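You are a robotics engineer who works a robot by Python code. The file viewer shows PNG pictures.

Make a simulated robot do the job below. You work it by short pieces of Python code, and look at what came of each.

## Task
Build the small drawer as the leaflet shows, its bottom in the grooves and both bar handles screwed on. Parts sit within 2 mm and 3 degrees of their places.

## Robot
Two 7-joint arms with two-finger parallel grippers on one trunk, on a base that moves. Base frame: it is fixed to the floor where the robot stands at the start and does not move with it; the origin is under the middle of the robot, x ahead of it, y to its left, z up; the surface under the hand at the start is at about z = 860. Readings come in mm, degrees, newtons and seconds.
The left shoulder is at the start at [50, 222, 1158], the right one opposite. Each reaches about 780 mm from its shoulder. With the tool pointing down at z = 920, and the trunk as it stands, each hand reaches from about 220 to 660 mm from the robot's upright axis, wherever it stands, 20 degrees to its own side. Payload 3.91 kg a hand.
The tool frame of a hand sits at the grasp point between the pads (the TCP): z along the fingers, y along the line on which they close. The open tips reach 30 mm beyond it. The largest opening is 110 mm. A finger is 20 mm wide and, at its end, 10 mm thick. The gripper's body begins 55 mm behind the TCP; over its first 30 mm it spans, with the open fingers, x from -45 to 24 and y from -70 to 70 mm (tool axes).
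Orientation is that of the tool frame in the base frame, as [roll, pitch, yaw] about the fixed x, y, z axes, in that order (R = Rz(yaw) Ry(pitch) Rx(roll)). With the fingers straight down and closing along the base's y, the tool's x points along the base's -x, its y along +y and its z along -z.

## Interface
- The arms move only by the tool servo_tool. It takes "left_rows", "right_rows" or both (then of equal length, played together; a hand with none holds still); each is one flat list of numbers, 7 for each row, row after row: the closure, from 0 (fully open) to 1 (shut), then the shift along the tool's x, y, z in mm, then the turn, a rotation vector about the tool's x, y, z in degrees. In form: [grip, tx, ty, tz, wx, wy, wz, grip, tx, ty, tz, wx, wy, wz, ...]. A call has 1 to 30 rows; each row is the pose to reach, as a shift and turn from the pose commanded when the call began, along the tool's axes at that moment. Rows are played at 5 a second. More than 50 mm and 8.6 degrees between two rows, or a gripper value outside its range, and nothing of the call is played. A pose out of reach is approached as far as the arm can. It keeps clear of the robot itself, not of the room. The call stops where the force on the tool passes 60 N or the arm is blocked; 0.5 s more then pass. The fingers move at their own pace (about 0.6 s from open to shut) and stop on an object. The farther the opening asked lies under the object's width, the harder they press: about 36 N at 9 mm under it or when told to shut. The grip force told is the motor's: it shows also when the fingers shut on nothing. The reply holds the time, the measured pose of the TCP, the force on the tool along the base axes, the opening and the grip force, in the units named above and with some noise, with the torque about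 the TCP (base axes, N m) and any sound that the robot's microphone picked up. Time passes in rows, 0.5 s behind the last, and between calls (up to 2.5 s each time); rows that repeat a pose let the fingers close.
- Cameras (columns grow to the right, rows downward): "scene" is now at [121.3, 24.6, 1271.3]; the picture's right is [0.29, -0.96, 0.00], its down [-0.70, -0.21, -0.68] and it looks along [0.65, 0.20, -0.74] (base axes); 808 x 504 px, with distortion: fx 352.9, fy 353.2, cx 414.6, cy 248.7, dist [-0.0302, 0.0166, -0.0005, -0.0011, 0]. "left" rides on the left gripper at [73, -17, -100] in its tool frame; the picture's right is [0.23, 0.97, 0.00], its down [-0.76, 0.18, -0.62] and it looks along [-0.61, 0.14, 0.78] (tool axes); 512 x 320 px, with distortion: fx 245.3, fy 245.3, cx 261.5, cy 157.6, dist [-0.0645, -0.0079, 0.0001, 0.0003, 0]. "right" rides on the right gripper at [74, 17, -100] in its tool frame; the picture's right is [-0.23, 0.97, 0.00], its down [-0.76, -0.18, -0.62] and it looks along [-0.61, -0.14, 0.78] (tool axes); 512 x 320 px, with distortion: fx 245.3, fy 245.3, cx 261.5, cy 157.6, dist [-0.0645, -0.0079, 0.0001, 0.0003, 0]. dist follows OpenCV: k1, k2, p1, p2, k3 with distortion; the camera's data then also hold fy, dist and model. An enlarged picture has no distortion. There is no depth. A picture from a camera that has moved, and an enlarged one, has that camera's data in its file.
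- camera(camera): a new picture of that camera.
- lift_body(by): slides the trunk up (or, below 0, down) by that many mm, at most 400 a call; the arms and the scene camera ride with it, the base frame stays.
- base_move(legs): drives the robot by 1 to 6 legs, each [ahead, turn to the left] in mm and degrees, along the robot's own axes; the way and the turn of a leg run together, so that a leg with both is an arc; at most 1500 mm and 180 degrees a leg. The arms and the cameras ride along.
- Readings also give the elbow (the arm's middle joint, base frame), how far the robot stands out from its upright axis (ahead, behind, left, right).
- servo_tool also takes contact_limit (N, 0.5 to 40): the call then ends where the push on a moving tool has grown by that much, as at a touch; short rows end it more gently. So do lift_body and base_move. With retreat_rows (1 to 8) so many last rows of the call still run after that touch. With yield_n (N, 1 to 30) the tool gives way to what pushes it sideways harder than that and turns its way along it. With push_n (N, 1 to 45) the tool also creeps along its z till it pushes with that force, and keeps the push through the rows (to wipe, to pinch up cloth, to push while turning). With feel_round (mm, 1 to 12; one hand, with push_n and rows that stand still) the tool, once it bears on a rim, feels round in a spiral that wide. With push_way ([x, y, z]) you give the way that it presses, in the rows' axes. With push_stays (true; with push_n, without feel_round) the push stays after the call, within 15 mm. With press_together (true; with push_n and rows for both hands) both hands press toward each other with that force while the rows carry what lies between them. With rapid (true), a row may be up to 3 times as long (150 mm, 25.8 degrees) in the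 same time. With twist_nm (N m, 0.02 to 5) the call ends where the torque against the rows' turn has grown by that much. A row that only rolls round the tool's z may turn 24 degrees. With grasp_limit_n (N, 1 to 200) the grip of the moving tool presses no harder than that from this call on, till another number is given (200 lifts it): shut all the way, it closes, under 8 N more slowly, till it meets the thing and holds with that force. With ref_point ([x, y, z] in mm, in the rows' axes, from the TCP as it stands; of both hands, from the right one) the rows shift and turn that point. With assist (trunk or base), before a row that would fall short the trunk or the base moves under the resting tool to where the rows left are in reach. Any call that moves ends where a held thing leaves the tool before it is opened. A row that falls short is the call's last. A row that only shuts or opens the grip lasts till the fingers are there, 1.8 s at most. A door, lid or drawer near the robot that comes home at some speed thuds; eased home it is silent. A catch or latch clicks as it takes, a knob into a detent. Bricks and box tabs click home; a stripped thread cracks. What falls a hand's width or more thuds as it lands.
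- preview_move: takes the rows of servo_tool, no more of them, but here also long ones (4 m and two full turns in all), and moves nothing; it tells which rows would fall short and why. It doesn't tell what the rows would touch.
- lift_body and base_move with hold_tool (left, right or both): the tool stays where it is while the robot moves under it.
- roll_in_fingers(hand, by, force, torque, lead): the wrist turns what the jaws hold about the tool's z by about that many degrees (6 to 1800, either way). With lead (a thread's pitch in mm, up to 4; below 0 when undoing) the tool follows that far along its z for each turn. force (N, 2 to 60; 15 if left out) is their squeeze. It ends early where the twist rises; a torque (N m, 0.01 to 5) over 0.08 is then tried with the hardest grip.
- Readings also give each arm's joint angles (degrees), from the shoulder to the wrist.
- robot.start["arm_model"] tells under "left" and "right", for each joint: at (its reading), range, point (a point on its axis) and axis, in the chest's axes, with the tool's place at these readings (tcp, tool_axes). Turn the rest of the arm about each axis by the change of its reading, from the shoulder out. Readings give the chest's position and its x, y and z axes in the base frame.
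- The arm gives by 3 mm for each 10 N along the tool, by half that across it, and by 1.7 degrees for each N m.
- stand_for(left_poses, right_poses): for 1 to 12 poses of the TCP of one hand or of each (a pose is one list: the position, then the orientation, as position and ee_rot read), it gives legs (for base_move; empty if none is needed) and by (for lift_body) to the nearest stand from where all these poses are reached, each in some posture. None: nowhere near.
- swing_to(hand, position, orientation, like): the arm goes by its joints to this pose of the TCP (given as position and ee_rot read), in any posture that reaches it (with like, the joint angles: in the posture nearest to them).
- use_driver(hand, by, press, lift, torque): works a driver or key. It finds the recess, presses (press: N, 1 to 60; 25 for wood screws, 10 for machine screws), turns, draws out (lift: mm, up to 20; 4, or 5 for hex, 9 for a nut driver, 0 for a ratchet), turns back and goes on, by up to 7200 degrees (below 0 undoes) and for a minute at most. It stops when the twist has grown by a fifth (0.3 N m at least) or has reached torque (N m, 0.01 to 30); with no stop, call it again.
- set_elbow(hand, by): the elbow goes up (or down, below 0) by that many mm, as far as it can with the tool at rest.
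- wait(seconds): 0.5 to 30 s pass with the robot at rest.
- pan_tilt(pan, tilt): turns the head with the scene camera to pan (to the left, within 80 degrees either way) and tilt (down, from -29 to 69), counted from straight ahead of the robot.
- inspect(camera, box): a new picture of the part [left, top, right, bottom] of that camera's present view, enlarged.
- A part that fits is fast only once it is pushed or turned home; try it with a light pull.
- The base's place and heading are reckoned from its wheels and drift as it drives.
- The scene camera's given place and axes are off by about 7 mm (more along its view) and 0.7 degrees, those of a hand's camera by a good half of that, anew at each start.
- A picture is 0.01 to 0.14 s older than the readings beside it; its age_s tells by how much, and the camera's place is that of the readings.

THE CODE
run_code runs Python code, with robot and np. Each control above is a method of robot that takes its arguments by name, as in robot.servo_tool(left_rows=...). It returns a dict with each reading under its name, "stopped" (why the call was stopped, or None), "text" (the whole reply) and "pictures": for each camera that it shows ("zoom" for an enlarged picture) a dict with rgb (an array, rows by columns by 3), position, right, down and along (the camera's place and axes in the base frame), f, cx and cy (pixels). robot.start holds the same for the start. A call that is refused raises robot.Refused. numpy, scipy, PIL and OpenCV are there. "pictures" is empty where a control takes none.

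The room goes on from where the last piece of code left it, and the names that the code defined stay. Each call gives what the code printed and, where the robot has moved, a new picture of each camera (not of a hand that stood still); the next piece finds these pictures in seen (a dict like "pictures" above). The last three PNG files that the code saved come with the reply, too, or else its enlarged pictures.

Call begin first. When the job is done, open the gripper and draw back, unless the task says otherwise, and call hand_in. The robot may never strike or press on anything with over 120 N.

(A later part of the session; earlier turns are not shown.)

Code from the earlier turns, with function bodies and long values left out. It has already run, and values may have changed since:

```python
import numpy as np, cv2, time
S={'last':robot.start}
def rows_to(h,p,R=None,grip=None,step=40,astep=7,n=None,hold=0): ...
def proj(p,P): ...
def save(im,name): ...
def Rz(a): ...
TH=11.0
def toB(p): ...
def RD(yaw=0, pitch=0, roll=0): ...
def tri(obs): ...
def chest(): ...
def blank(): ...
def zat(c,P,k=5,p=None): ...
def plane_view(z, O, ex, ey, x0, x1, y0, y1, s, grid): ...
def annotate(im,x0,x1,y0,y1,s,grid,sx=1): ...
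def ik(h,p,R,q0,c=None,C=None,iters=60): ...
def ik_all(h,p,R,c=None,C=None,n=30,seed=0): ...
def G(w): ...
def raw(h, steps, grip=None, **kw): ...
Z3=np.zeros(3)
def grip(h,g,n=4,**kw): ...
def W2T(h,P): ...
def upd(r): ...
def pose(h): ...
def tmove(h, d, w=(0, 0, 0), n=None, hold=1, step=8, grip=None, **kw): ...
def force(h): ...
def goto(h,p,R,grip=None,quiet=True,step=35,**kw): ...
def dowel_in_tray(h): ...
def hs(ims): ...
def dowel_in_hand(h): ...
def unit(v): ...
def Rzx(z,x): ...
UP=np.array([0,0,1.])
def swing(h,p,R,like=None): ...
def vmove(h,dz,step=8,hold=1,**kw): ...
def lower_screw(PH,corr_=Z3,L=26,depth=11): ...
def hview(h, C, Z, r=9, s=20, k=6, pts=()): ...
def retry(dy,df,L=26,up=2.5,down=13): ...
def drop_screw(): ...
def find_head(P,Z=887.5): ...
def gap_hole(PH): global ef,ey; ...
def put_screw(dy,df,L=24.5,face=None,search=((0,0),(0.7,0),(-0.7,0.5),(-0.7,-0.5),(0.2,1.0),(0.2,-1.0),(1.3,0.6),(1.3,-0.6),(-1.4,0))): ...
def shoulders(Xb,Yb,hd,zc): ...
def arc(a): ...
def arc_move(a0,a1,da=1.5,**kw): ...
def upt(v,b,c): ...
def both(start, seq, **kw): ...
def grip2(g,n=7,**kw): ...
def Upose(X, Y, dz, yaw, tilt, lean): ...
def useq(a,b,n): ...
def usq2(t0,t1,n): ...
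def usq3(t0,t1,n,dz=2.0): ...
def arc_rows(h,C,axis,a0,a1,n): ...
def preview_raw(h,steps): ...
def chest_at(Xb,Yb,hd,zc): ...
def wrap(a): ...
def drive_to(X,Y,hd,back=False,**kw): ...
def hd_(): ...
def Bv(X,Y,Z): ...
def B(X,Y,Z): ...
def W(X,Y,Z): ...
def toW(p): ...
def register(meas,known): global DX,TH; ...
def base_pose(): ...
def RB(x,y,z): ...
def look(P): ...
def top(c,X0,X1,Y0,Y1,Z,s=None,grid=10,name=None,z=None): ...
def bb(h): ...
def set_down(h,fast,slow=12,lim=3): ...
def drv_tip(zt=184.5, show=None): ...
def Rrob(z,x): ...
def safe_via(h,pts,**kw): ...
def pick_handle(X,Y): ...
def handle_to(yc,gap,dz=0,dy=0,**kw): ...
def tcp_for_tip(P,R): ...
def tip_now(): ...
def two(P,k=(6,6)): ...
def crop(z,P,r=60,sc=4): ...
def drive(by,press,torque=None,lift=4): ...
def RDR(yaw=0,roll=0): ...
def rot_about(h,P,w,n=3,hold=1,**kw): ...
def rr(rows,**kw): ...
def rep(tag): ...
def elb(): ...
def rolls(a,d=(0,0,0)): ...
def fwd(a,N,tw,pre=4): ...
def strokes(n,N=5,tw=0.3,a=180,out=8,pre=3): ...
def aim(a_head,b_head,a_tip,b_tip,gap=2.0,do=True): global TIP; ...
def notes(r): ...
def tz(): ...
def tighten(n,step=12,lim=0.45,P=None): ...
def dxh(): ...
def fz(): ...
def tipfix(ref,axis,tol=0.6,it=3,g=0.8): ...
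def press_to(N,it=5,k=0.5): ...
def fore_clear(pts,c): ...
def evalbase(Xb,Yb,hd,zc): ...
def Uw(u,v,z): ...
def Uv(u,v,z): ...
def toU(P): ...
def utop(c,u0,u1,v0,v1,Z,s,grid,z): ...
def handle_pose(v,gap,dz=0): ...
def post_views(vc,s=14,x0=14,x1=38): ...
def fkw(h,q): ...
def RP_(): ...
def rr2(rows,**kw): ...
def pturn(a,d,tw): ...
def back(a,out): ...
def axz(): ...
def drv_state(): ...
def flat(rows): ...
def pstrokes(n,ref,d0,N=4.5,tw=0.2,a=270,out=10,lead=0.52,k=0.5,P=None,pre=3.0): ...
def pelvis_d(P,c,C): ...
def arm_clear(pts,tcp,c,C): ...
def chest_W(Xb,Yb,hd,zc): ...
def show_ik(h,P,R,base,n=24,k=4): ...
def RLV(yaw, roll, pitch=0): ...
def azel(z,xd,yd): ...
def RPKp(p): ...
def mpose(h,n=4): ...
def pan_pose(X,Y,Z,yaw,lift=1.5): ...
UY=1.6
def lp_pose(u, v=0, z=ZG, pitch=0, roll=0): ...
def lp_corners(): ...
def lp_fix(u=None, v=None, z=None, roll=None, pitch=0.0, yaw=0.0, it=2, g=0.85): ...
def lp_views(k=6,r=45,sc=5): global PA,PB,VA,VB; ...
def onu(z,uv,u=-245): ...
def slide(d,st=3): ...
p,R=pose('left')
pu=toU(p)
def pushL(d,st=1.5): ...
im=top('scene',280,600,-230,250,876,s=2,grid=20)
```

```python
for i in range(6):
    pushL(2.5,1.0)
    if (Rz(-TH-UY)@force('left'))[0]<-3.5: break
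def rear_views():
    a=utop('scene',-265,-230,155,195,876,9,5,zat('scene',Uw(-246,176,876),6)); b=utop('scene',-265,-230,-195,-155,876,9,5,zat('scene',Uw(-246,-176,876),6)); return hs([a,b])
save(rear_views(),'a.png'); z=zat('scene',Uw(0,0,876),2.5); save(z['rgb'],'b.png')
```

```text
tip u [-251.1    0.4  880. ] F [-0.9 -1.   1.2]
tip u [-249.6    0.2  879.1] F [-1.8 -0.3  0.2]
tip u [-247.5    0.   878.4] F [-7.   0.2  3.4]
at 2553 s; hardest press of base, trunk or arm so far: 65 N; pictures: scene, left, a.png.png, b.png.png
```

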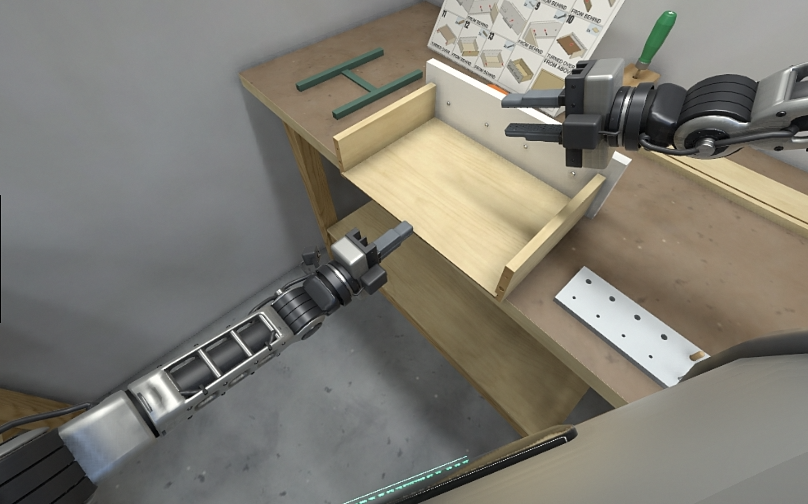

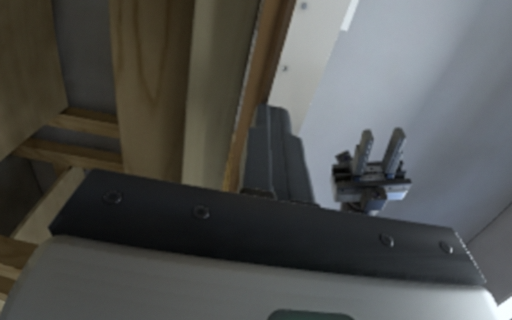

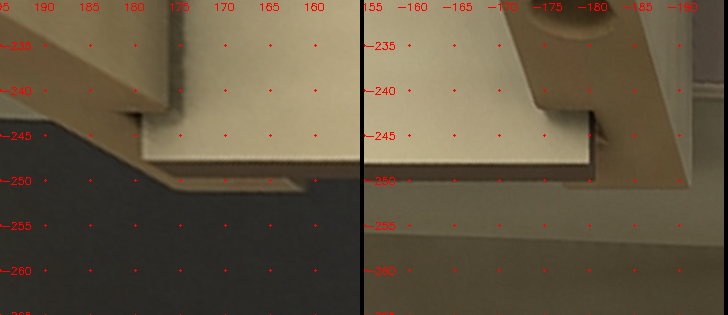

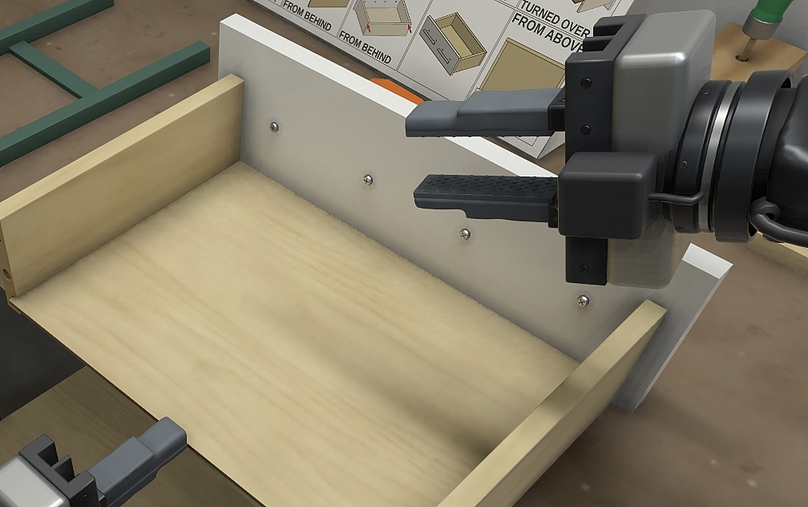

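```python
raw('left',[(Uv(-d,0,0),Z3) for d in (3,10,25,50,80,80)])
look(W(420,-380,880)); im=top('scene',340,470,-480,-210,871,s=3,grid=10); save(im,'a.png')
```

```text
at 2557 s; hardest press of base, trunk or arm so far: 65 N; pictures: scene, left, a.png.png
```

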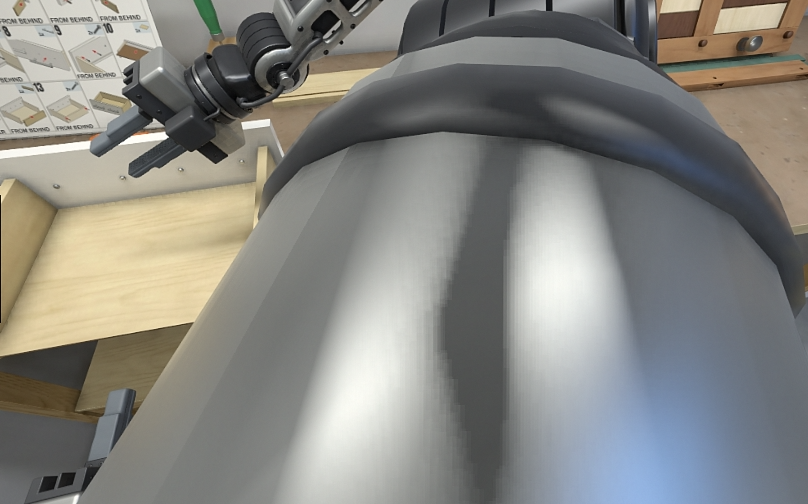

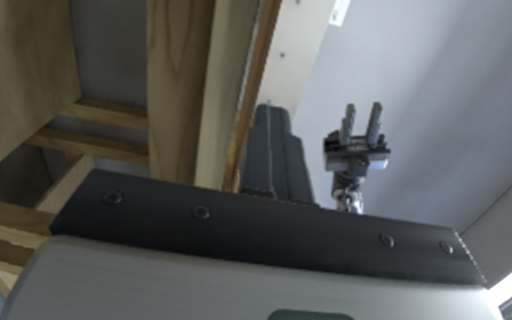

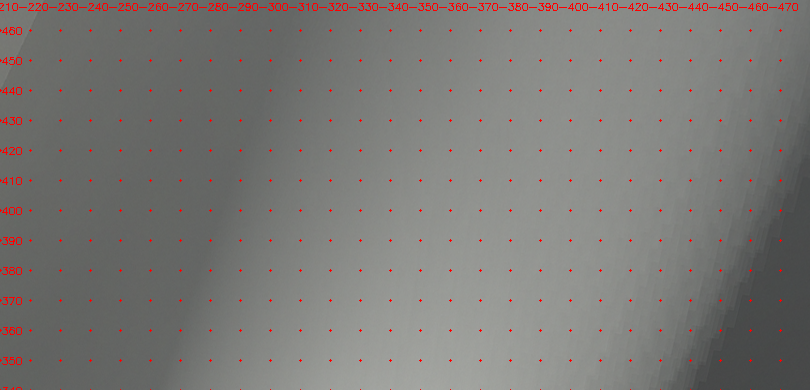

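```python
look(Uw(-200,-100,880))
base=(*base_pose(),S['st']['chest position'][2]); print(base)
for yaw in (0,45,90,-45):
    print('yaw',yaw); show_ik('right',W(424,-405,915),RD(yaw,0),base,k=3)
for yaw in (0,45,90): print(yaw,robot.preview_move(right_rows=rows_to('right',W(440,-380,1000),RD(yaw,0),step=30))['text'])
blank()
```

```text
(np.float64(-6.5653290577037255), np.float64(-351.36277832318143), np.float64(64.80072897485843), 1238.7)
yaw 0
   [  36  -17   92  138  -39 -114  -46] m 1 elbow [ 228. -219. 1002.] hip 99
   [ 118  146 -134  138 -125   91 -114] m 1 elbow [ 291. -661. 1113.] hip 189
   [ 144   46  130  138  -16  -14 -163] m 6 elbow [ 473. -385. 1389.] hip 189
yaw 45
   [ 36 -17  92 138 141 114  89] m 1 elbow [ 229. -219. 1002.] hip 100
   [-57  30  46 138  53 -96  17] m 6 elbow [ 275. -652. 1089.] hip 189
   [-35 133 -50 138 -15 -14 150] m 6 elbow [ 473. -386. 1389.] hip 189
yaw 90
   [ -37   13   49  138   39 -114  -46] m 1 elbow [ 221. -582. 1002.] hip 84
   [ -48   22   47  138   48 -104  -35] m 6 elbow [ 249. -628. 1048.] hip 150
   [153  51 127 138  13 -14  74] m 6 elbow [ 472. -424. 1389.] hip 189
yaw -45
   [  36  -17   92  138  -39 -114   -1] m 1 elbow [ 228. -220. 1002.] hip 99
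   [ -63   35   46  138 -125   90  -69] m 3 elbow [ 293. -662. 1118.] hip 189
   [ -22  127  -55  138   24  -15 -163] m 6 elbow [ 471. -440. 1388.] hip 189
0 right hand would fall short: row 18, 19, 20, 21, 22, 23, 24, 25 (row 18: joint 2, 5 at its end (1 is at the shoulder); short by 13.0 mm and 7.0 degrees; another posture of the arm reaches the last pose; with assist the robot looks for a place from which the rows are in reach)
45 right hand would fall short: row 8, 9, 10, 11, 12, 13, 14, 15, 16, 17, 18, 19, 20, 21, 22 (row 8: joint 4 at its end (1 is at the shoulder); short by 11.0 mm and 6.0 degrees; another posture of the arm reaches the last pose; with assist the robot looks for a place from which the rows are in reach)
90 right hand would fall short: row 8, 9, 10, 11, 12, 13, 14, 15, 16, 17 (row 8: joint 4 at its end (1 is at the shoulder); short by 9.0 mm and 3.0 degrees; another posture of the arm reaches the last pose; with assist the robot looks for a place from which the rows are in reach)
at 2559 s; hardest press of base, trunk or arm so far: 65 N; pictures: scene
```

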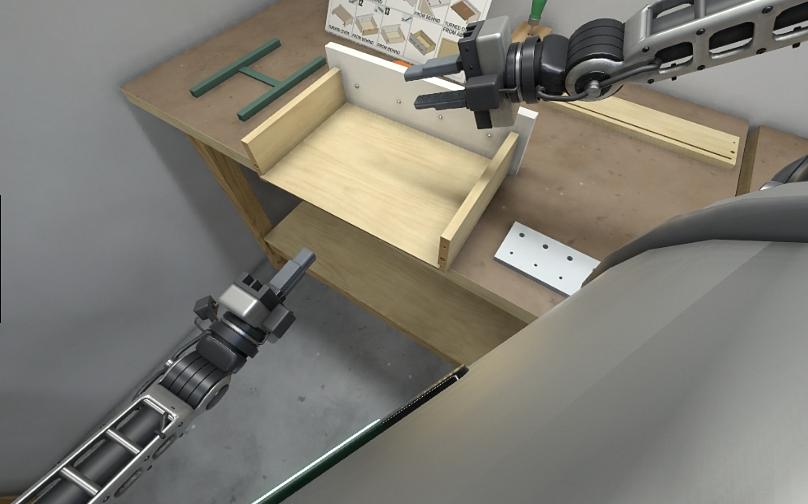

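```python
def RDr(yaw=0,pitch=0): return RD(hd_()+yaw,pitch)
c,C=chest()
for h,P,R in (('right',RB(400,-230,1110),RDr(-45)),('left',RB(400,150,1080),RDr(0))):
    s=ik_all(h,P,R,n=30); print(h)
    for m,q,pts in s[:4]: print('  ',np.round(q).astype(int),int(m),toW(pts[3]).round(0))
ok=safe_via('left',[(W(130,20,1000),RDR(0,-60)),(W(90,60,1060),RD(30,45))]); bb('left')
print(robot.preview_move(left_rows=rows_to('left',RB(400,150,1060),RDr(0),step=30))['text'])
blank()
```

```text
right
   [ 113   56 -106  113  -77   88  -80] 26 [ 500. -346. 1304.]
   [ 112   56 -105  113  -77   89  -80] 26 [ 500. -346. 1302.]
   [102  57 -92 113 -81  94 -78] 20 [ 504. -343. 1274.]
   [ 96  57 -86 113 -83  97 -78] 17 [ 505. -340. 1260.]
left
   [  99   43  -95  112  -83   89 -111] 26 [-261.   77. 1273.]
   [ 91  43 -85 112  93 -95  70] 20 [-260.   79. 1245.]
   [ 87  42 -81 112  91 -98  70] 17 [-258.   80. 1231.]
   [ 87  42 -81 112  91 -98  70] 17 [-258.   80. 1231.]
t=2564.7 left p=[  90.4   59.8 1059.8] z=[ 0.62  0.35 -0.71] x=[-0.61 -0.36 -0.71] F=[-0.2 -0.7  0.3] T=[-0.03  0.01  0.04] w=0.0 g=27.8 q=[  15   -4  -12  134   16 -106  -12]
every row is in reach
at 2565 s; hardest press of base, trunk or arm so far: 65 N; pictures: scene, left
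```

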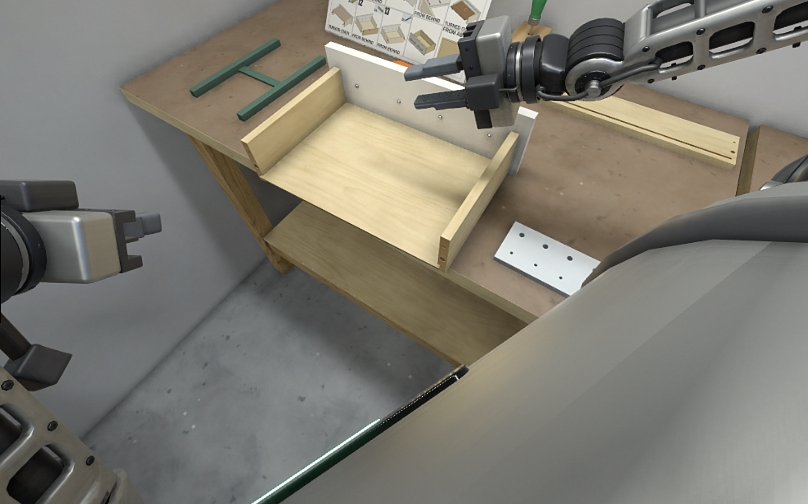

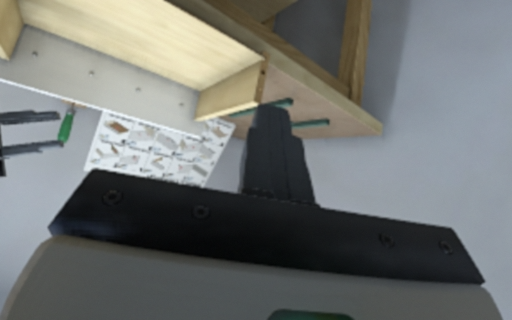

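```python
def cam_gap_q(h,q):
    p,R,pts=fkw(h,q); cam=p+R@np.array([74,17 if h=='right' else -17,-100.]); a,b=pts[3],pts[5]; t=np.clip((cam-a)@(b-a)/((b-a)@(b-a)),0,1); return np.linalg.norm(cam-a-t*(b-a))
def cam_gap(h): return cam_gap_q(h,S['st'][h+'_joint angles'])
print('at the earlier touch',cam_gap_q('right',[24,-7,-50,86,-84,-116,-18]),'now',cam_gap('left'))
def pick_posture(h,P,R,near,n=40):
    s=ik_all(h,P,R,n=n); s=[t for t in s if t[0]>8 and cam_gap_q(h,t[1])>75]; s.sort(key=lambda t:np.abs(t[1]-np.array(near)).sum()); return s[0][1]
P,R=RB(400,150,1060),RDr(-90); like=pick_posture('left',P,R,[75,50,-75,112,88,-95,-20]); print(np.round(like))
q0=np.array(S['st']['left_joint angles']); print([int(cam_gap_q('left',q0+(like-q0)*t)) for t in np.linspace(0,1,8)],[toW(fkw('left',q0+(like-q0)*t)[0]).round(0).tolist() for t in (0.25,0.5,0.75)])
P2,R2=RB(400,-230,1110),RDr(-45); like2=pick_posture('right',P2,R2,[96,57,-86,113,-83,97,-78]); print(np.round(like2))
q0=np.array(S['st']['right_joint angles']); print([int(cam_gap_q('right',q0+(like2-q0)*t)) for t in np.linspace(0,1,8)],[toW(fkw('right',q0+(like2-q0)*t)[0]).round(0).tolist() for t in (0.2,0.4,0.6,0.8)])
blank()
```

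```text
at the earlier touch 48.522818874660814 now 71.63225771777664
[ 130.   29. -138.  113.  117.  -57.  -29.]
[71, 82, 91, 99, 105, 110, 114, 116] [[216.0, -65.0, 1148.0], [201.0, -128.0, 1079.0], [119.0, -47.0, 1023.0]]
[ 97.  57. -86. 113. -83.  97. -78.]
[117, 117, 117, 117, 117, 117, 117, 117] [[479.0, -80.0, 1043.0], [464.0, -73.0, 1026.0], [417.0, -60.0, 1029.0], [377.0, -63.0, 1057.0]]
at 2565 s; hardest press of base, trunk or arm so far: 65 N; pictures: none, as the robot has not moved
```

```python
like,e,_=ik('left',P,R,[85,45,-85,112,90,-95,-20]); print(np.round(like),e)
q0=np.array(S['st']['left_joint angles']); print([int(cam_gap_q('left',q0+(like-q0)*t)) for t in np.linspace(0,1,8)],[toW(fkw('left',q0+(like-q0)*t)[0]).round(0).tolist() for t in (0.25,0.5,0.75)])
try: swing('left',P,R,like)
except Exception as e: print(e)
safe_via('right',[(W(440,-90,1110),pose('right')[1])])
try: swing('right',P2,R2,like2)
except Exception as e: print(e)
print(cam_gap('left'),cam_gap('right')); blank()
```

```text
[ 87.  43. -84. 113.  89. -95. -20.] 0.0016190198678169203
[71, 73, 76, 78, 80, 81, 83, 85] [[154.0, 22.0, 1098.0], [154.0, 4.0, 1081.0], [105.0, 31.0, 1058.0]]
t=2567.6 left p=[  27.4   74.7 1060.8] z=[-0. -0. -1.] x=[-0.9   0.43 -0.  ] F=[ 0.  -0.6  0.1] T=[-0.01  0.    0.  ] w=0.0 g=28.5 q=[ 86  43 -82 112  89 -96 -21]
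t=2572.8 right p=[ 372.8  -87.5 1110.4] z=[-0.  0. -1.] x=[-0.94 -0.34  0.  ] F=[-0.6  0.1  0.9] T=[-0.03  0.01  0.02] w=29.5 g=0.1 q=[ 93  57 -82 113 -84  99 -78]
82.56210733010343 117.74498956269083
at 2573 s; hardest press of base, trunk or arm so far: 65 N; pictures: scene, right, left
```

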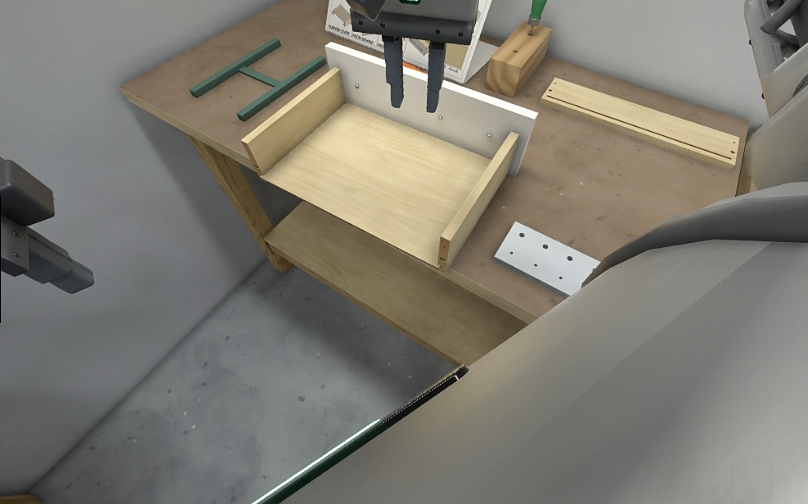

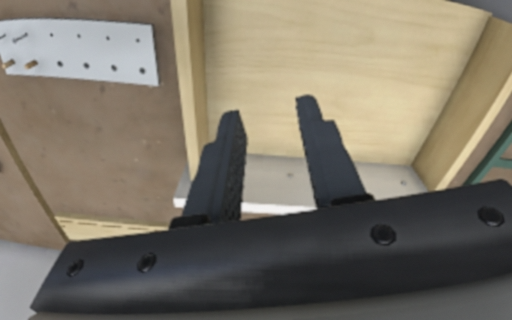

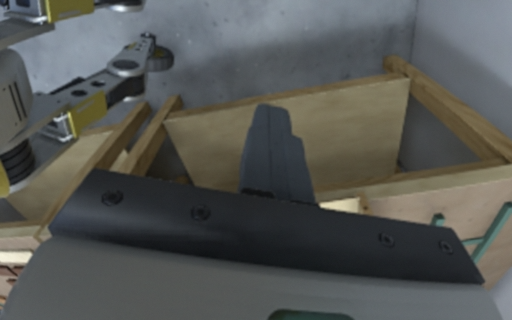

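```python
RBK=RD(0,-18); print(toB(RBK[:,2]),toB(RBK[:,0]))
for base in [(10,-490,65,1238),(10,-490,80,1238),(20,-520,85,1238),(20,-500,75,1170)]:
    print(base)
    show_ik('left',W(265,-168,896),RDR(0,-90),base,k=3); show_ik('right',W(595,-168,922),RBK,base,k=2)
blank()
```

```text
[-0.31  0.   -0.95] [-0.95  0.    0.31]
(10, -490, 65, 1238)
   [  1   2 -31  85 -81  35  -9] m 24 elbow [-159. -331.  941.] hip -13
   [ 19  19 -62  85 163 -15 132] m 1 elbow [-198. -225.  969.] hip 87
   [  46   23 -101   85 -107  -29   67] m 45 elbow [-173. -129. 1039.] hip 164
   [  60   28  -16   29   41 -101   50] m 13 elbow [ 455. -377. 1123.] hip 274
   [  87   33 -140   29  -29   77 -133] m 7 elbow [ 477. -370. 1209.] hip 342
(10, -490, 80, 1238)
   [  6 -10 -34  72 -88  45 -10] m 12 elbow [-128. -366.  951.] hip -18
   [ 28   6 -72  72 154 -21 143] m 9 elbow [-187. -259.  977.] hip 86
   [  53    5 -112   72 -115  -31   84] m 27 elbow [-167. -170. 1054.] hip 184
   [  33   48   -1   55   55 -107   58] m 7 elbow [ 478. -397. 1083.] hip 257
   [  87   67 -118   55  -56   73 -122] m 29 elbow [ 524. -397. 1221.] hip 367
(20, -520, 85, 1238)
   [ 12 -14 -33  63 -87  50 -12] m 9 elbow [-110. -380.  962.] hip 11
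   [ 39   3 -85  63  -2  26 -49] m 25 elbow [-174. -263. 1007.] hip 130
   [  58   -2 -119   63 -119  -37   97] m 21 elbow [-149. -206. 1074.] hip 203
   [  29   50    5   56   55 -107   60] m 8 elbow [ 484. -401. 1082.] hip 258
   [  85   71 -115   56  -56   73 -120] m 31 elbow [ 530. -401. 1220.] hip 368
(20, -500, 75, 1170)
   [  6  -3 -34  91 -98  41  12] m 20 elbow [-144. -355.  877.] hip -17
   [ 35  18 -75  91 163  -8 145] m 1 elbow [-208. -213.  935.] hip 136
   [  56   18 -102   91   78   21 -111] m 41 elbow [-192. -147. 1004.] hip 197
   [  48   47  -14   57   60 -113   65] m 2 elbow [ 498. -404. 1046.] hip 280
   [ -65  134   11   57  -18   69 -131] m 1 elbow [ 502. -371. 1241.] hip 414
at 2573 s; hardest press of base, trunk or arm so far: 65 N; pictures: none, as the robot has not moved
```

```python
drive_to(10,-490,5,back=True)
look(W(420,-350,880)); im=top('scene',320,480,-490,-140,871,s=2.6,grid=10); save(im,'a.png')
```

```text
base [   7.3 -487.6    6.7] [457.0, 293.0, 471.0, 525.0] 1239.2
at 2581 s; hardest press of base, trunk or arm so far: 65 N; pictures: scene, right, left, a.png.png
```

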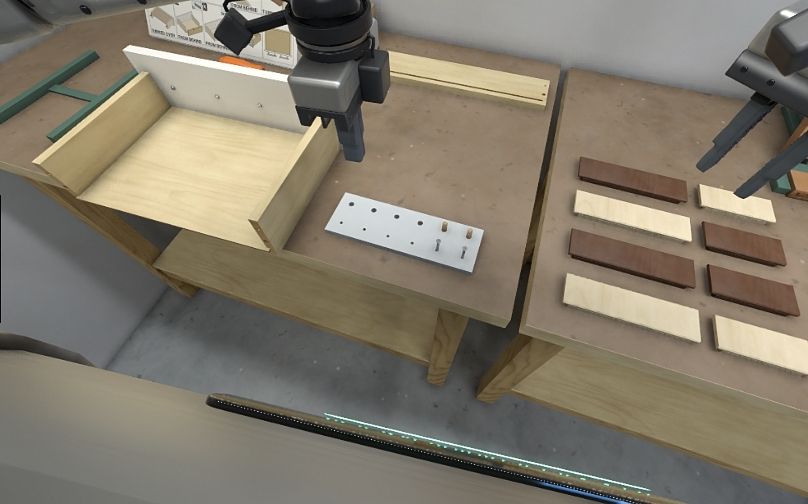

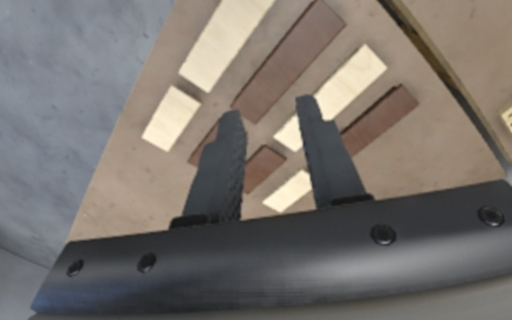

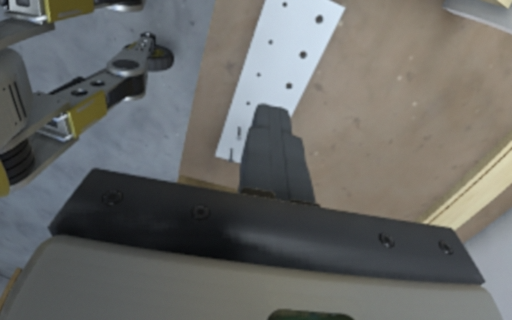

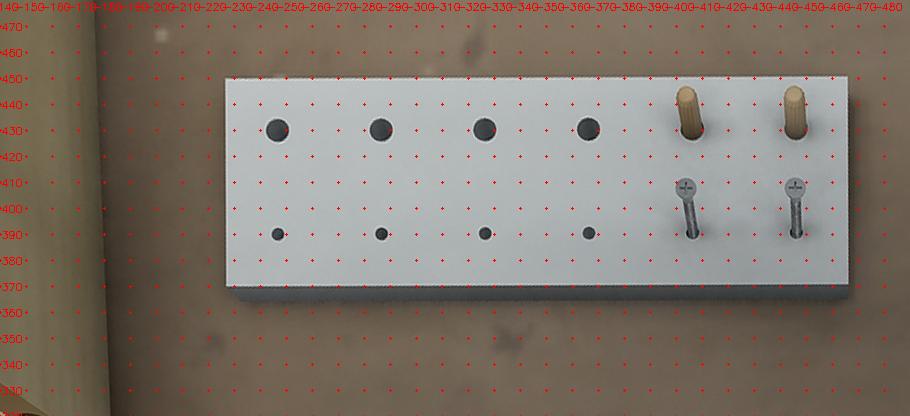

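```python
def pick_dowel2(X,Y,h='left'):
    R=RD(-90,0)
    grip(h,G(24),n=3)
    assert safe_via(h,[(W(X,Y,1000),R)])
    goto(h,W(X,Y,945),R,step=15)
    d,im=dowel_in_tray(h); print('dowel at',d)
    assert np.abs(d).max()<5
    z=pose(h)[0][2]; tmove(h,[d[0],d[1],z-925],step=8); z=pose(h)[0][2]
    tmove(h,[0,0,z-908.0],step=4)
    grip(h,1,n=6); bb(h)
    raw(h,[([0,0,2*(i+1)],Z3) for i in range(7)]+[([0,0,14+12*(i+1)],Z3) for i in range(8)]); bb(h)
    return im
im=pick_dowel2(430.3,-406.5)
p,R=pose('left'); z=zat('left',p+R@np.array([0,0,38.]),5)
side=annotate(plane_view(z,p,R[:,1],R[:,2],-15,15,20,60,10,5),-15,15,20,60,10,5)
save(hs([im,side]),'a.png')
```

```text
dowel at [ 1.77 -1.  ]
t=2589.5 left p=[ 429.6 -404.4  906.9] z=[-0.  0. -1.] x=[0. 1. 0.] F=[-0.6 -0.   0. ] T=[ 0.05 -0.02 -0.01] w=6.2 g=35.5 q=[ 71  18 -92  88  72 -82 -25]
t=2592.9 left p=[ 429.2 -405.4 1017.4] z=[-0.  0. -1.] x=[0. 1. 0.] F=[ 0.6  0.  -0.2] T=[ 0.04 -0.01  0.  ] w=6.2 g=36.1 q=[ 81  20 -85  95  81 -93 -22]
at 2593 s; hardest press of base, trunk or arm so far: 65 N; pictures: scene, left, a.png.png
```

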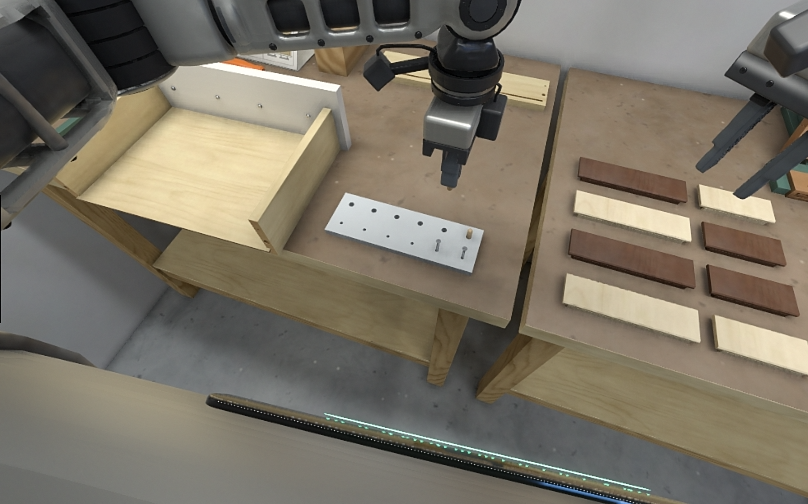

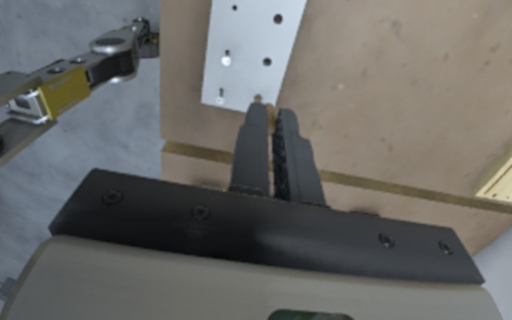

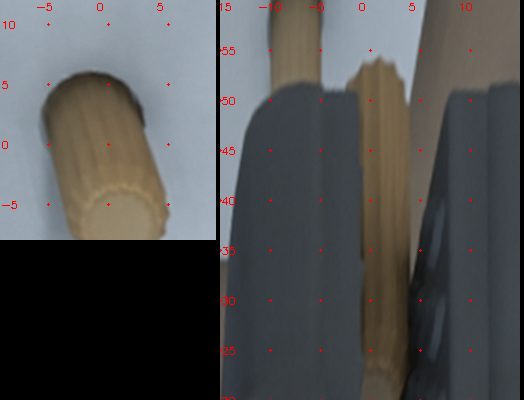

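```python
DW,im=dowel_in_hand('left'); print(DW); save(im,'c.png')
vmove('left',50,step=17)
r=upd(robot.base_move(legs=[[0,float(78-hd_())]])); notes(r); print(np.round(base_pose(),1))
look(Uw(-150,-100,900))
im=top('scene',260,600,-230,250,950,s=2,grid=20); save(im,'b.png')
```

```text
[ 0.18 -0.1 ]
[   8.2 -486.2   77.2]
at 2600 s; hardest press of base, trunk or arm so far: 65 N; pictures: scene, right, left, c.png.png, b.png.png
```

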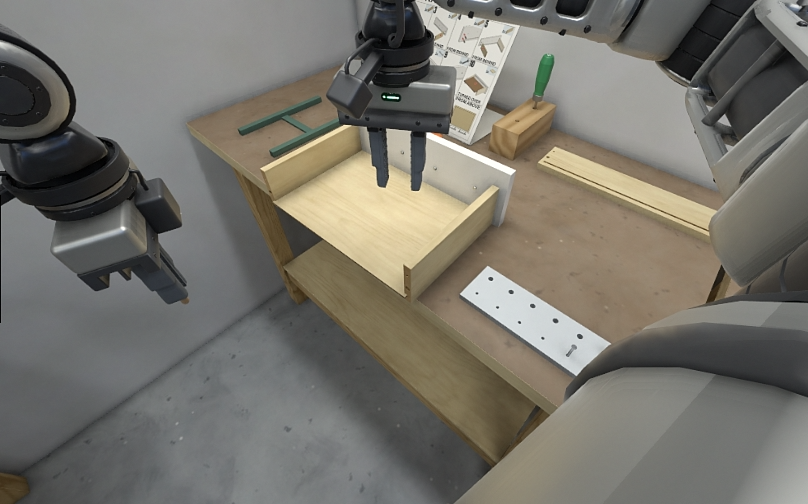

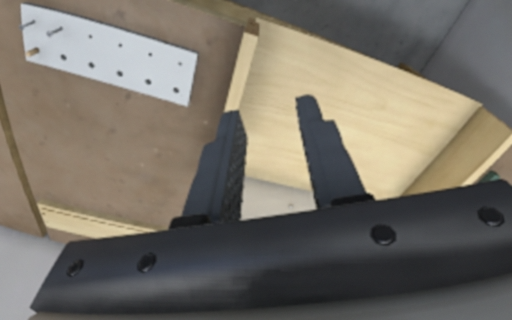

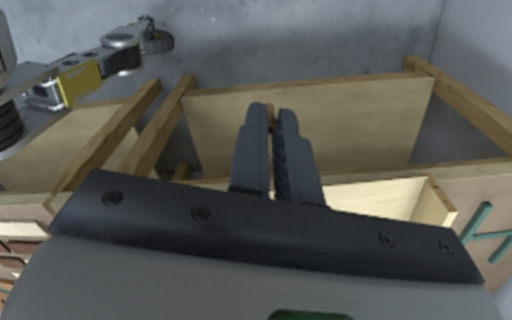

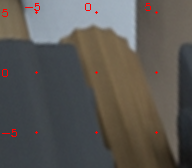

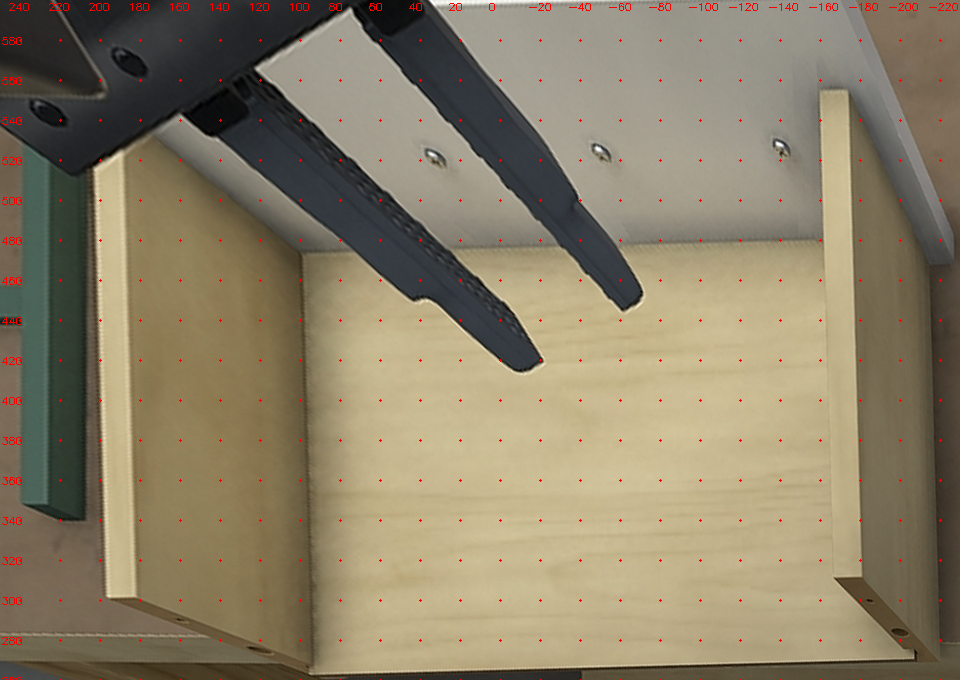

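```python
U0=np.array([550.8,15.0]); UY=1.55
def back_pose(v,gap,z=896,lean=18):
    R=RD(UY,-lean); return Uw(18+gap,v,z)-R@np.array([10.,0,30]),R
grip('right',1,n=3)
p,R=back_pose(-182,14)
ok=safe_via('right',[(W(520,-160,1100),RD(15,-8)),(p+UP*130+B(15,0,0),R),(p+UP*50,R),(p,R)]); bb('right'); elb(); print(cam_gap('right'))
def RLu(roll=-90,yaw=0): return RDR(UY+yaw,roll)
for P,R in [(W(90,-110,1020),RD(-50,0)),(W(130,-150,980),Rzx(B(0.7,0,-0.7),B(0,1,0))),(W(200,-170,930),RLu())]:
    ok=safe_via('left',[(P,R)]); bb('left'); print(cam_gap('left'),toW(np.array(S['st']['left_elbow'])).round(0))
    if not ok: break
blank()
```

```text
t=2605.8 right p=[ 605.2 -165.7  922. ] z=[-0.31  0.   -0.95] x=[-0.95 -0.03  0.31] F=[-0.6 -0.6 -0.5] T=[ 0.02 -0.02 -0.02] w=0.0 g=27.8 q=[  67   60  -82   45  -74   83 -124]
   elbow [ 514. -397. 1182.] [  67   60  -82   45  -74   83 -124]
115.54569929801566
t=2607.2 left p=[  90.2 -110.4 1019.7] z=[-0.  0. -1.] x=[-0.64  0.77  0.  ] F=[-1.  -0.5  0.2] T=[ 0.02  0.05 -0.02] w=6.2 g=35.7 q=[ 80  16 -85 101  81 -94 -44]
96.36143375849441 [-198.  -94. 1196.]
t=2609.5 left p=[ 130.6 -148.6  978.3] z=[ 0.71  0.   -0.7 ] x=[-0.  1. -0.] F=[ 0.2 -0.2 -0.2] T=[-0.02 -0.06  0.  ] w=6.2 g=35.5 q=[ 63  34 -87 118  57 -45 -80]
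117.77587607838862 [-290. -134. 1124.]
t=2611.2 left p=[ 198.9 -170.2  931.4] z=[1.   0.02 0.  ] x=[-0.02  1.    0.  ] F=[-0.2 -0.2 -0.2] T=[-0.   -0.03  0.  ] w=6.2 g=36.1 q=[ 38  25 -88  93  37  15 -87]
117.76870590229672 [-262. -200. 1023.]
at 2611 s; hardest press of base, trunk or arm so far: 65 N; pictures: scene, right, left
```

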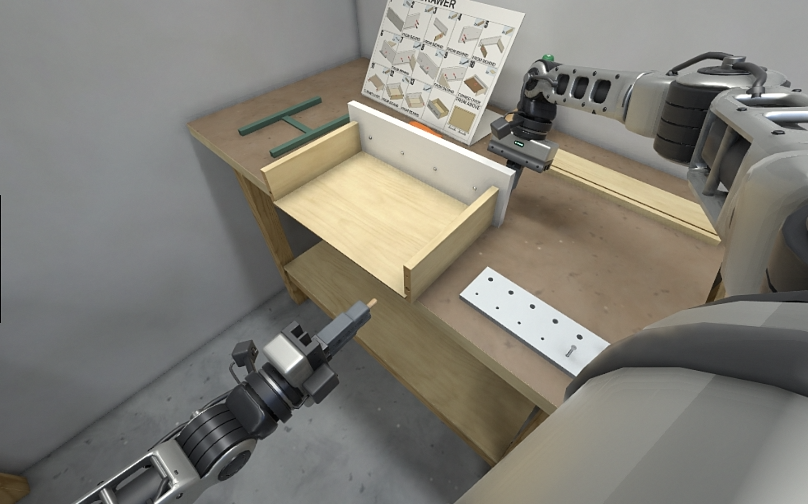

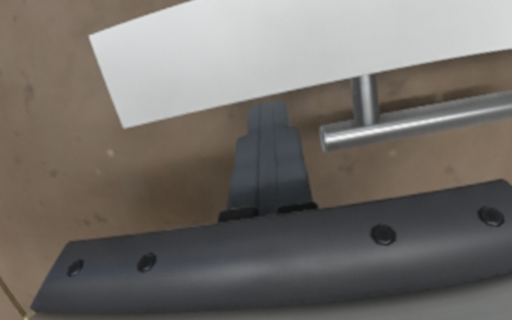

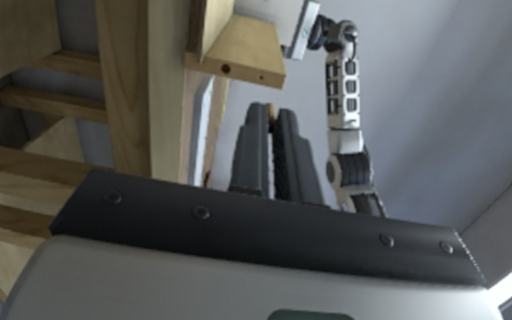

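```python
DT=np.array([0.2,0.0,48.0])
def dtip(): 
    p,R=pose('left'); return p+R@DT
def two_l(P,k=(6,5)): return zat('scene',P,k[0]),zat('left',P,k[1])
R=RLu()
safe_via('left',[(Uw(-280,-182,897)-R@DT,R)]); goto('left',Uw(-259,-182,895.6)-R@DT,R,step=8); bb('left'); print(toU(dtip()))
r=raw('right',[(Uv(-0.8*k,0,0),Z3) for k in range(1,26)],contact_limit=2); bb('right')
P=Uw(-250,-182,895.6); za,zb=two_l(P)
save(hs([crop(za,P,60,4),crop(zb,P,80,3)]),'a.png')
```

```text
t=2613.1 left p=[ 249.3 -175.   894.8] z=[ 1.    0.03 -0.  ] x=[-0.03  1.    0.  ] F=[0.1 0.3 0.6] T=[ 0.03  0.02 -0.01] w=6.2 g=36.0 q=[ 37  13 -90  78  35  20 -86]
[-258.55 -181.61  894.73]
   ! stopped in row 19 (right hand): the force on the tool changed by as much as was asked; the commanded pose now lies on the row's line, as far along as the tool got
t=2617.3 right p=[ 593.  -165.9  923.5] z=[-0.31  0.   -0.95] x=[-0.95 -0.03  0.31] F=[0.4 0.  0.3] T=[0.03 0.02 0.  ] w=0.0 g=28.5 q=[  67   63  -82   51  -74   82 -120]
at 2617 s; hardest press of base, trunk or arm so far: 65 N; pictures: scene, right, left, a.png.png
```

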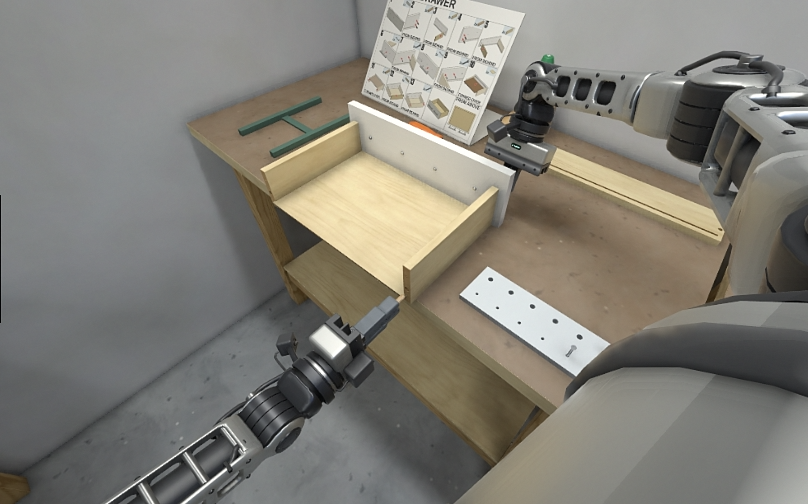

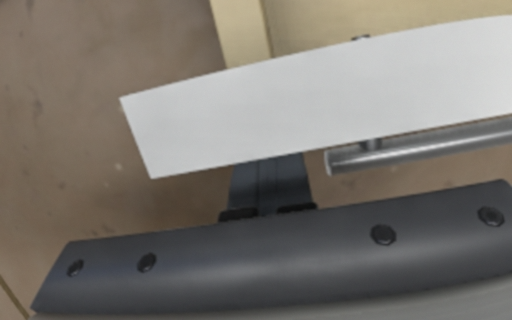

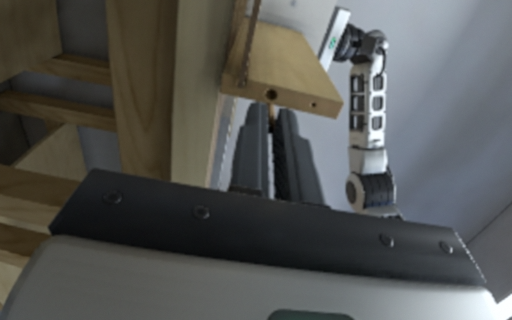

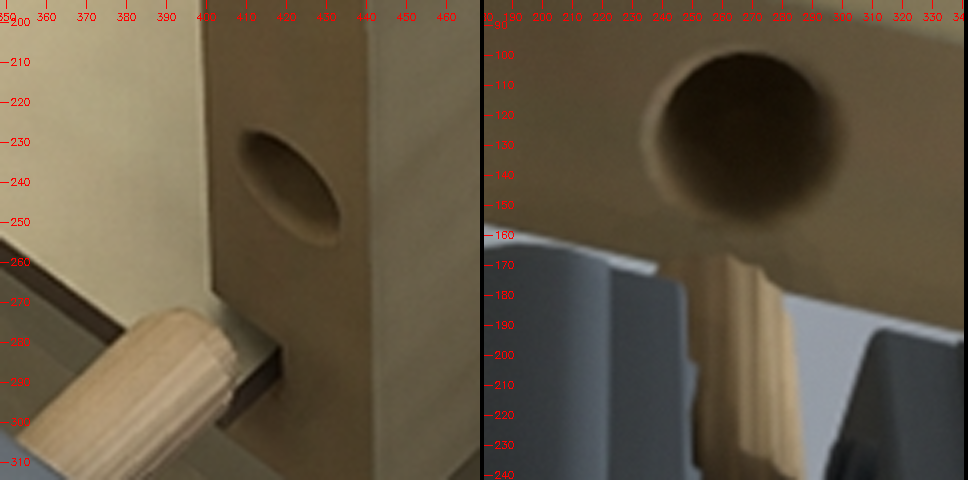

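```python
H=tri([(za,(421,241)),(zb,(267.5,128))]); print('hole U',toU(H).round(1),'tool',W2T('left',H).round(1))
def ring(z,im,P,ax,rad,P0,r,sc,col=(0,255,0)):
    a=unit(np.cross(ax,[0.3,0.2,1])); b=np.cross(ax,a); u=proj(z,P0); x,y=int(round(u[0])),int(round(u[1]))
    uv=proj(z,[P+rad*(a*np.cos(t)+b*np.sin(t)) for t in np.linspace(0,2*np.pi,40)]); pts=((uv-[x-r,y-r]+.5)*sc).astype(np.int32); cv2.polylines(im,[pts],True,col,1); return im
p,R=pose('left'); A=crop(za,P,60,4); Bm=crop(zb,P,80,3)
for z,im,r,sc in ((za,A,60,4),(zb,Bm,80,3)):
    ring(z,im,dtip(),R[:,2],3.2,P,r,sc); ring(z,im,dtip()-R[:,2]*1.5,R[:,2],4,P,r,sc,(0,255,255)); ring(z,im,dtip()-R[:,2]*10,R[:,2],4,P,r,sc,(0,255,255)); ring(z,im,H,R[:,2],4.6,P,r,sc,(255,0,0))
save(hs([A,Bm]),'a.png')
```

```text
hole U [-244.  -180.3  895.6] tool [ 1.4  0.9 62.6]
at 2617 s; hardest press of base, trunk or arm so far: 65 N; pictures: a.png.png
```

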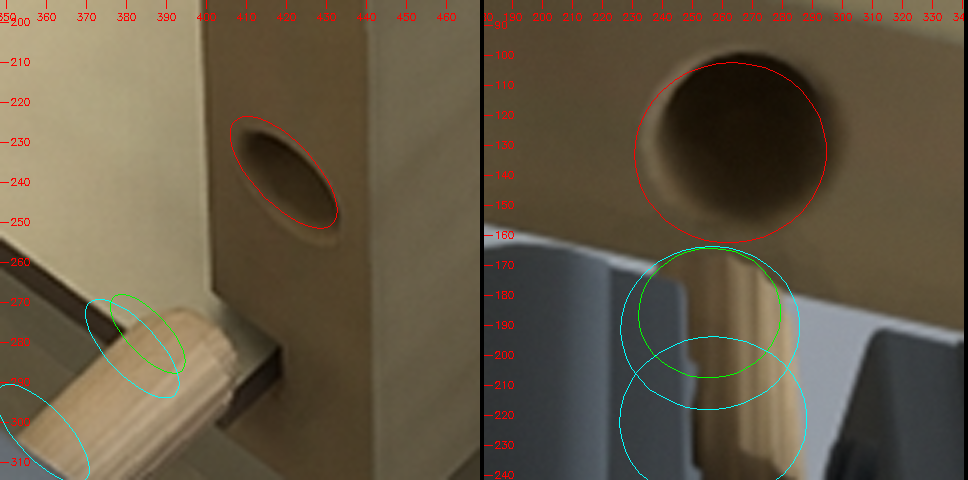

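```python
blank()
```

```text
R_of (e)
e_of (R)
upd (r)
pose (h)
brief (r, h=None)
rows_to (h, p, R=None, grip=None, step=40, astep=7, n=None, hold=0)
zoom (cam, box, name=None)
Kd (p)
camR (p)
ray (p, uv)
onz (p, uv, z)
proj (p, P)
ortho (p, x0, x1, y0, y1, z, s=1.0, grid=50)
save (im, name)
cam (c='scene')
Rz (a)
Rx (a)
Ry (a)
B (X, Y, Z)
toB (p)
RD (yaw=0, pitch=0, roll=0)
strip (p)
zoom_at (c, p, P, k=5.0, name=None)
blob (z, uv, rad, search=None, minbg=120)
collect (c, k=4, tol=0.04, corr=None)
mark (p, Ps, sc=2, col=(255, 0, 0))
tri (obs)
least_squares (fun, x0, jac='2-point', bounds=(-inf, inf), method='trf', ftol=1e-08, xtol=1e-08, gtol=1e-08, x_scale=None, loss='linear', f_scale=1.0, diff_step=None, tr_solver=None, tr_options=None, jac_sparsity=None, max_nfev=None, verbose=0, args=(), kwargs=None, callback=None, workers=None)
fk_chest (h, q, full=False)
chest ()
fk (h, q)
corr_with (d, p)
corr (c, p)
fit (cams, obs)
blank ()
wait (s=1.0)
T2W (h, v)
ccam (c='scene')
zat (c, P, k=5, p=None)
zoom_pts (c, Ps, p=None, margin=6, maxk=6)
plane_view (z, O, ex, ey, x0, x1, y0, y1, s, grid)
annotate (im, x0, x1, y0, y1, s, grid, sx=1)
top (c, X0, X1, Y0, Y1, Z, s=None, grid=10, name=None, z=None)
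onvert (p, uv, P)
ik (h, p, R, q0, c=None, C=None, iters=60)
ik_all (h, p, R, c=None, C=None, n=30, seed=0)
why (r)
notes (r)
bb (h)
T2 (a, ua, b, ub)
G (w)
perr (h, p, R)
fine (h, p, R=None, grip=None, tol=0.45, atol=0.3, quiet=False, it=10, wz=1.0, **kw)
hole (c, P, rad, k=6, tol=0.035, show=None, p=None, minbg=110)
raw (h, steps, grip=None, **kw)
reapproach (h, p, R, back, n=6)
rel ()
dith (a0=3, n=16)
settle (h, p, R, tol=0.45, atol=0.3, it=10, gain=0.55, wz=1.0)
grip (h, g, n=4, **kw)
W2T (h, P)
on_tool_z (h, z, uv, zz)
chk ()
samp (h)
tview (h, zt, x0=-15, x1=20, y0=-15, y1=15, s=12, k=5, grid=5, z=None)
tmove (h, d, w=(0, 0, 0), n=None, hold=1, step=8, grip=None, **kw)
touch (h, maxd=20, lim=4, step=1.2, d=(0, 0, 1))
force (h)
unload (h, thr=3.0, it=8)
goto (h, p, R, grip=None, quiet=True, step=35, **kw)
woodmask (im)
tplane (h, zt, x0, x1, y0, y1, s=12, k=5, z=None)
dowel_in_tray (h)
dowel_in_hand (h)
hs (ims)
pick_dowel (k, h='right')
insert_dowel (h, P)
seat_dowel (h, P)
refit (h)
res (x)
unit (v)
Rzx (z, x)
side_grasp (end, u, n, a=45, d=100, clear=1.2)
swing (h, p, R, like=None)
prev (h, p, R)
frame_in_tool (pg, Rg, O, Rp)
part_world (h, inh)
tool_for (inh, O, Rp)
vmove (h, dz, step=8, hold=1, **kw)
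front_from_scene (idx, guess)
fpt (F, r_, t_, z=0)
box_pts (O, Rp, ur, gr, nr)
draw_box (z, O, Rp, ur, gr, nr, im=None, sc=1, col=(255, 0, 0))
draw_pts (z, Ps, im, sc=1, col=(0, 0, 255))
endz ()
push (h, N, way, n=10, **kw)
RL (yaw, lean=45)
tcp_for (P, R, off=array([ 0.,  0., 24.]))
pick_screw (P, R, zc, N=25)
via (h, pts, **kw)
into_U (Pt, yaw)
out_U ()
lower_screw (PH, corr_=array([0., 0., 0.]), L=26, depth=11)
hview (h, C, Z, r=9, s=20, k=6, pts=())
retry (dy, df, L=26, up=2.5, down=13)
drop_screw ()
find_head (P, Z=887.5)
gap_hole (PH)
put_screw (dy, df, L=24.5, face=None, search=((0, 0), (0.7, 0), (-0.7, 0.5), (-0.7, -0.5), (0.2, 1.0), (0.2, -1.0), (1.3, 0.6), (1.3, -0.6), (-1.4, 0)))
shoulders (Xb, Yb, hd, zc)
W (X, Y, Z)
fwd (a, N, tw, pre=4)
arc (a)
arc_move (a0, a1, da=1.5, **kw)
upt (v, b, c)
both (start, seq, **kw)
grip2 (g, n=7, **kw)
Upose (X, Y, dz, yaw, tilt, lean)
useq (a, b, n)
usq2 (t0, t1, n)
usq3 (t0, t1, n, dz=2.0)
arc_rows (h, C, axis, a0, a1, n)
preview_raw (h, steps)
chest_at (Xb, Yb, hd, zc)
base_pose ()
wrap (a)
drive_to (X, Y, hd, back=False, **kw)
RB (x, y, z)
hd_ ()
look (P)
Bv (X, Y, Z)
toW (p)
register (meas, known)
set_down (h, fast, slow=12, lim=3)
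drv_tip (zt=184.5, show=None)
Rrob (z, x)
safe_via (h, pts, **kw)
pick_handle (X, Y)
handle_to (yc, gap, dz=0, dy=0, **kw)
post_views (vc, s=14, x0=14, x1=38)
fn (yaw=0, pitch=0, roll=0)
tcp_for_tip (P, R)
tip_now ()
two (P, k=(6, 6))
crop (z, P, r=60, sc=4)
drive (by, press, torque=None, lift=4)
RDR (yaw=0, roll=0)
aim (a_head, b_head, a_tip, b_tip, gap=2.0, do=True)
rot_about (h, P, w, n=3, hold=1, **kw)
rr (rows, **kw)
rep (tag)
elb ()
rolls (a, d=(0, 0, 0))
back (a, out)
strokes (n, N=5, tw=0.3, a=180, out=8, pre=3)
tz ()
tighten (n, step=12, lim=0.45, P=None)
dxh ()
fz ()
pturn (a, d, tw)
pstrokes (n, ref, d0, N=4.5, tw=0.2, a=270, out=10, lead=0.52, k=0.5, P=None, pre=3.0)
tipfix (ref, axis, tol=0.6, it=3, g=0.8)
press_to (N, it=5, k=0.5)
fore_clear (pts, c)
evalbase (Xb, Yb, hd, zc)
Uw (u, v, z)
Uv (u, v, z)
toU (P)
utop (c, u0, u1, v0, v1, Z, s, grid, z)
handle_pose (v, gap, dz=0)
fkw (h, q)
RP_ ()
rr2 (rows, **kw)
axz ()
drv_state ()
flat (rows)
pelvis_d (P, c, C)
arm_clear (pts, tcp, c, C)
chest_W (Xb, Yb, hd, zc)
show_ik (h, P, R, base, n=24, k=4)
RLV (yaw, roll, pitch=0)
azel (z, xd, yd)
RPKp (p)
mpose (h, n=4)
pan_pose (X, Y, Z, yaw, lift=1.5)
lp_pose (u, v=0, z=873.8, pitch=0, roll=0)
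lp_corners ()
lp_fix (u=None, v=None, z=None, roll=None, pitch=0.0, yaw=0.0, it=2, g=0.85)
lp_views (k=6, r=45, sc=5)
onu (z, uv, u=-245)
slide (d, st=3)
pushL (d, st=1.5)
rear_views ()
RDr (yaw=0, pitch=0)
cam_gap_q (h, q)
cam_gap (h)
pick_posture (h, P, R, near, n=40)
pick_dowel2 (X, Y, h='left')
back_pose (v, gap, z=896, lean=18)
RLu (roll=-90, yaw=0)
dtip ()
two_l (P, k=(6, 5))
ring (z, im, P, ax, rad, P0, r, sc, col=(0, 255, 0))
at 2617 s; hardest press of base, trunk or arm so far: 65 N; pictures: none, as the robot has not moved
```

```python
blank()
```

```text
at 2617 s; hardest press of base, trunk or arm so far: 65 N; pictures: none, as the robot has not moved
```

```python
blank()
```

```text
at 2617 s; hardest press of base, trunk or arm so far: 65 N; pictures: none, as the robot has not moved
```

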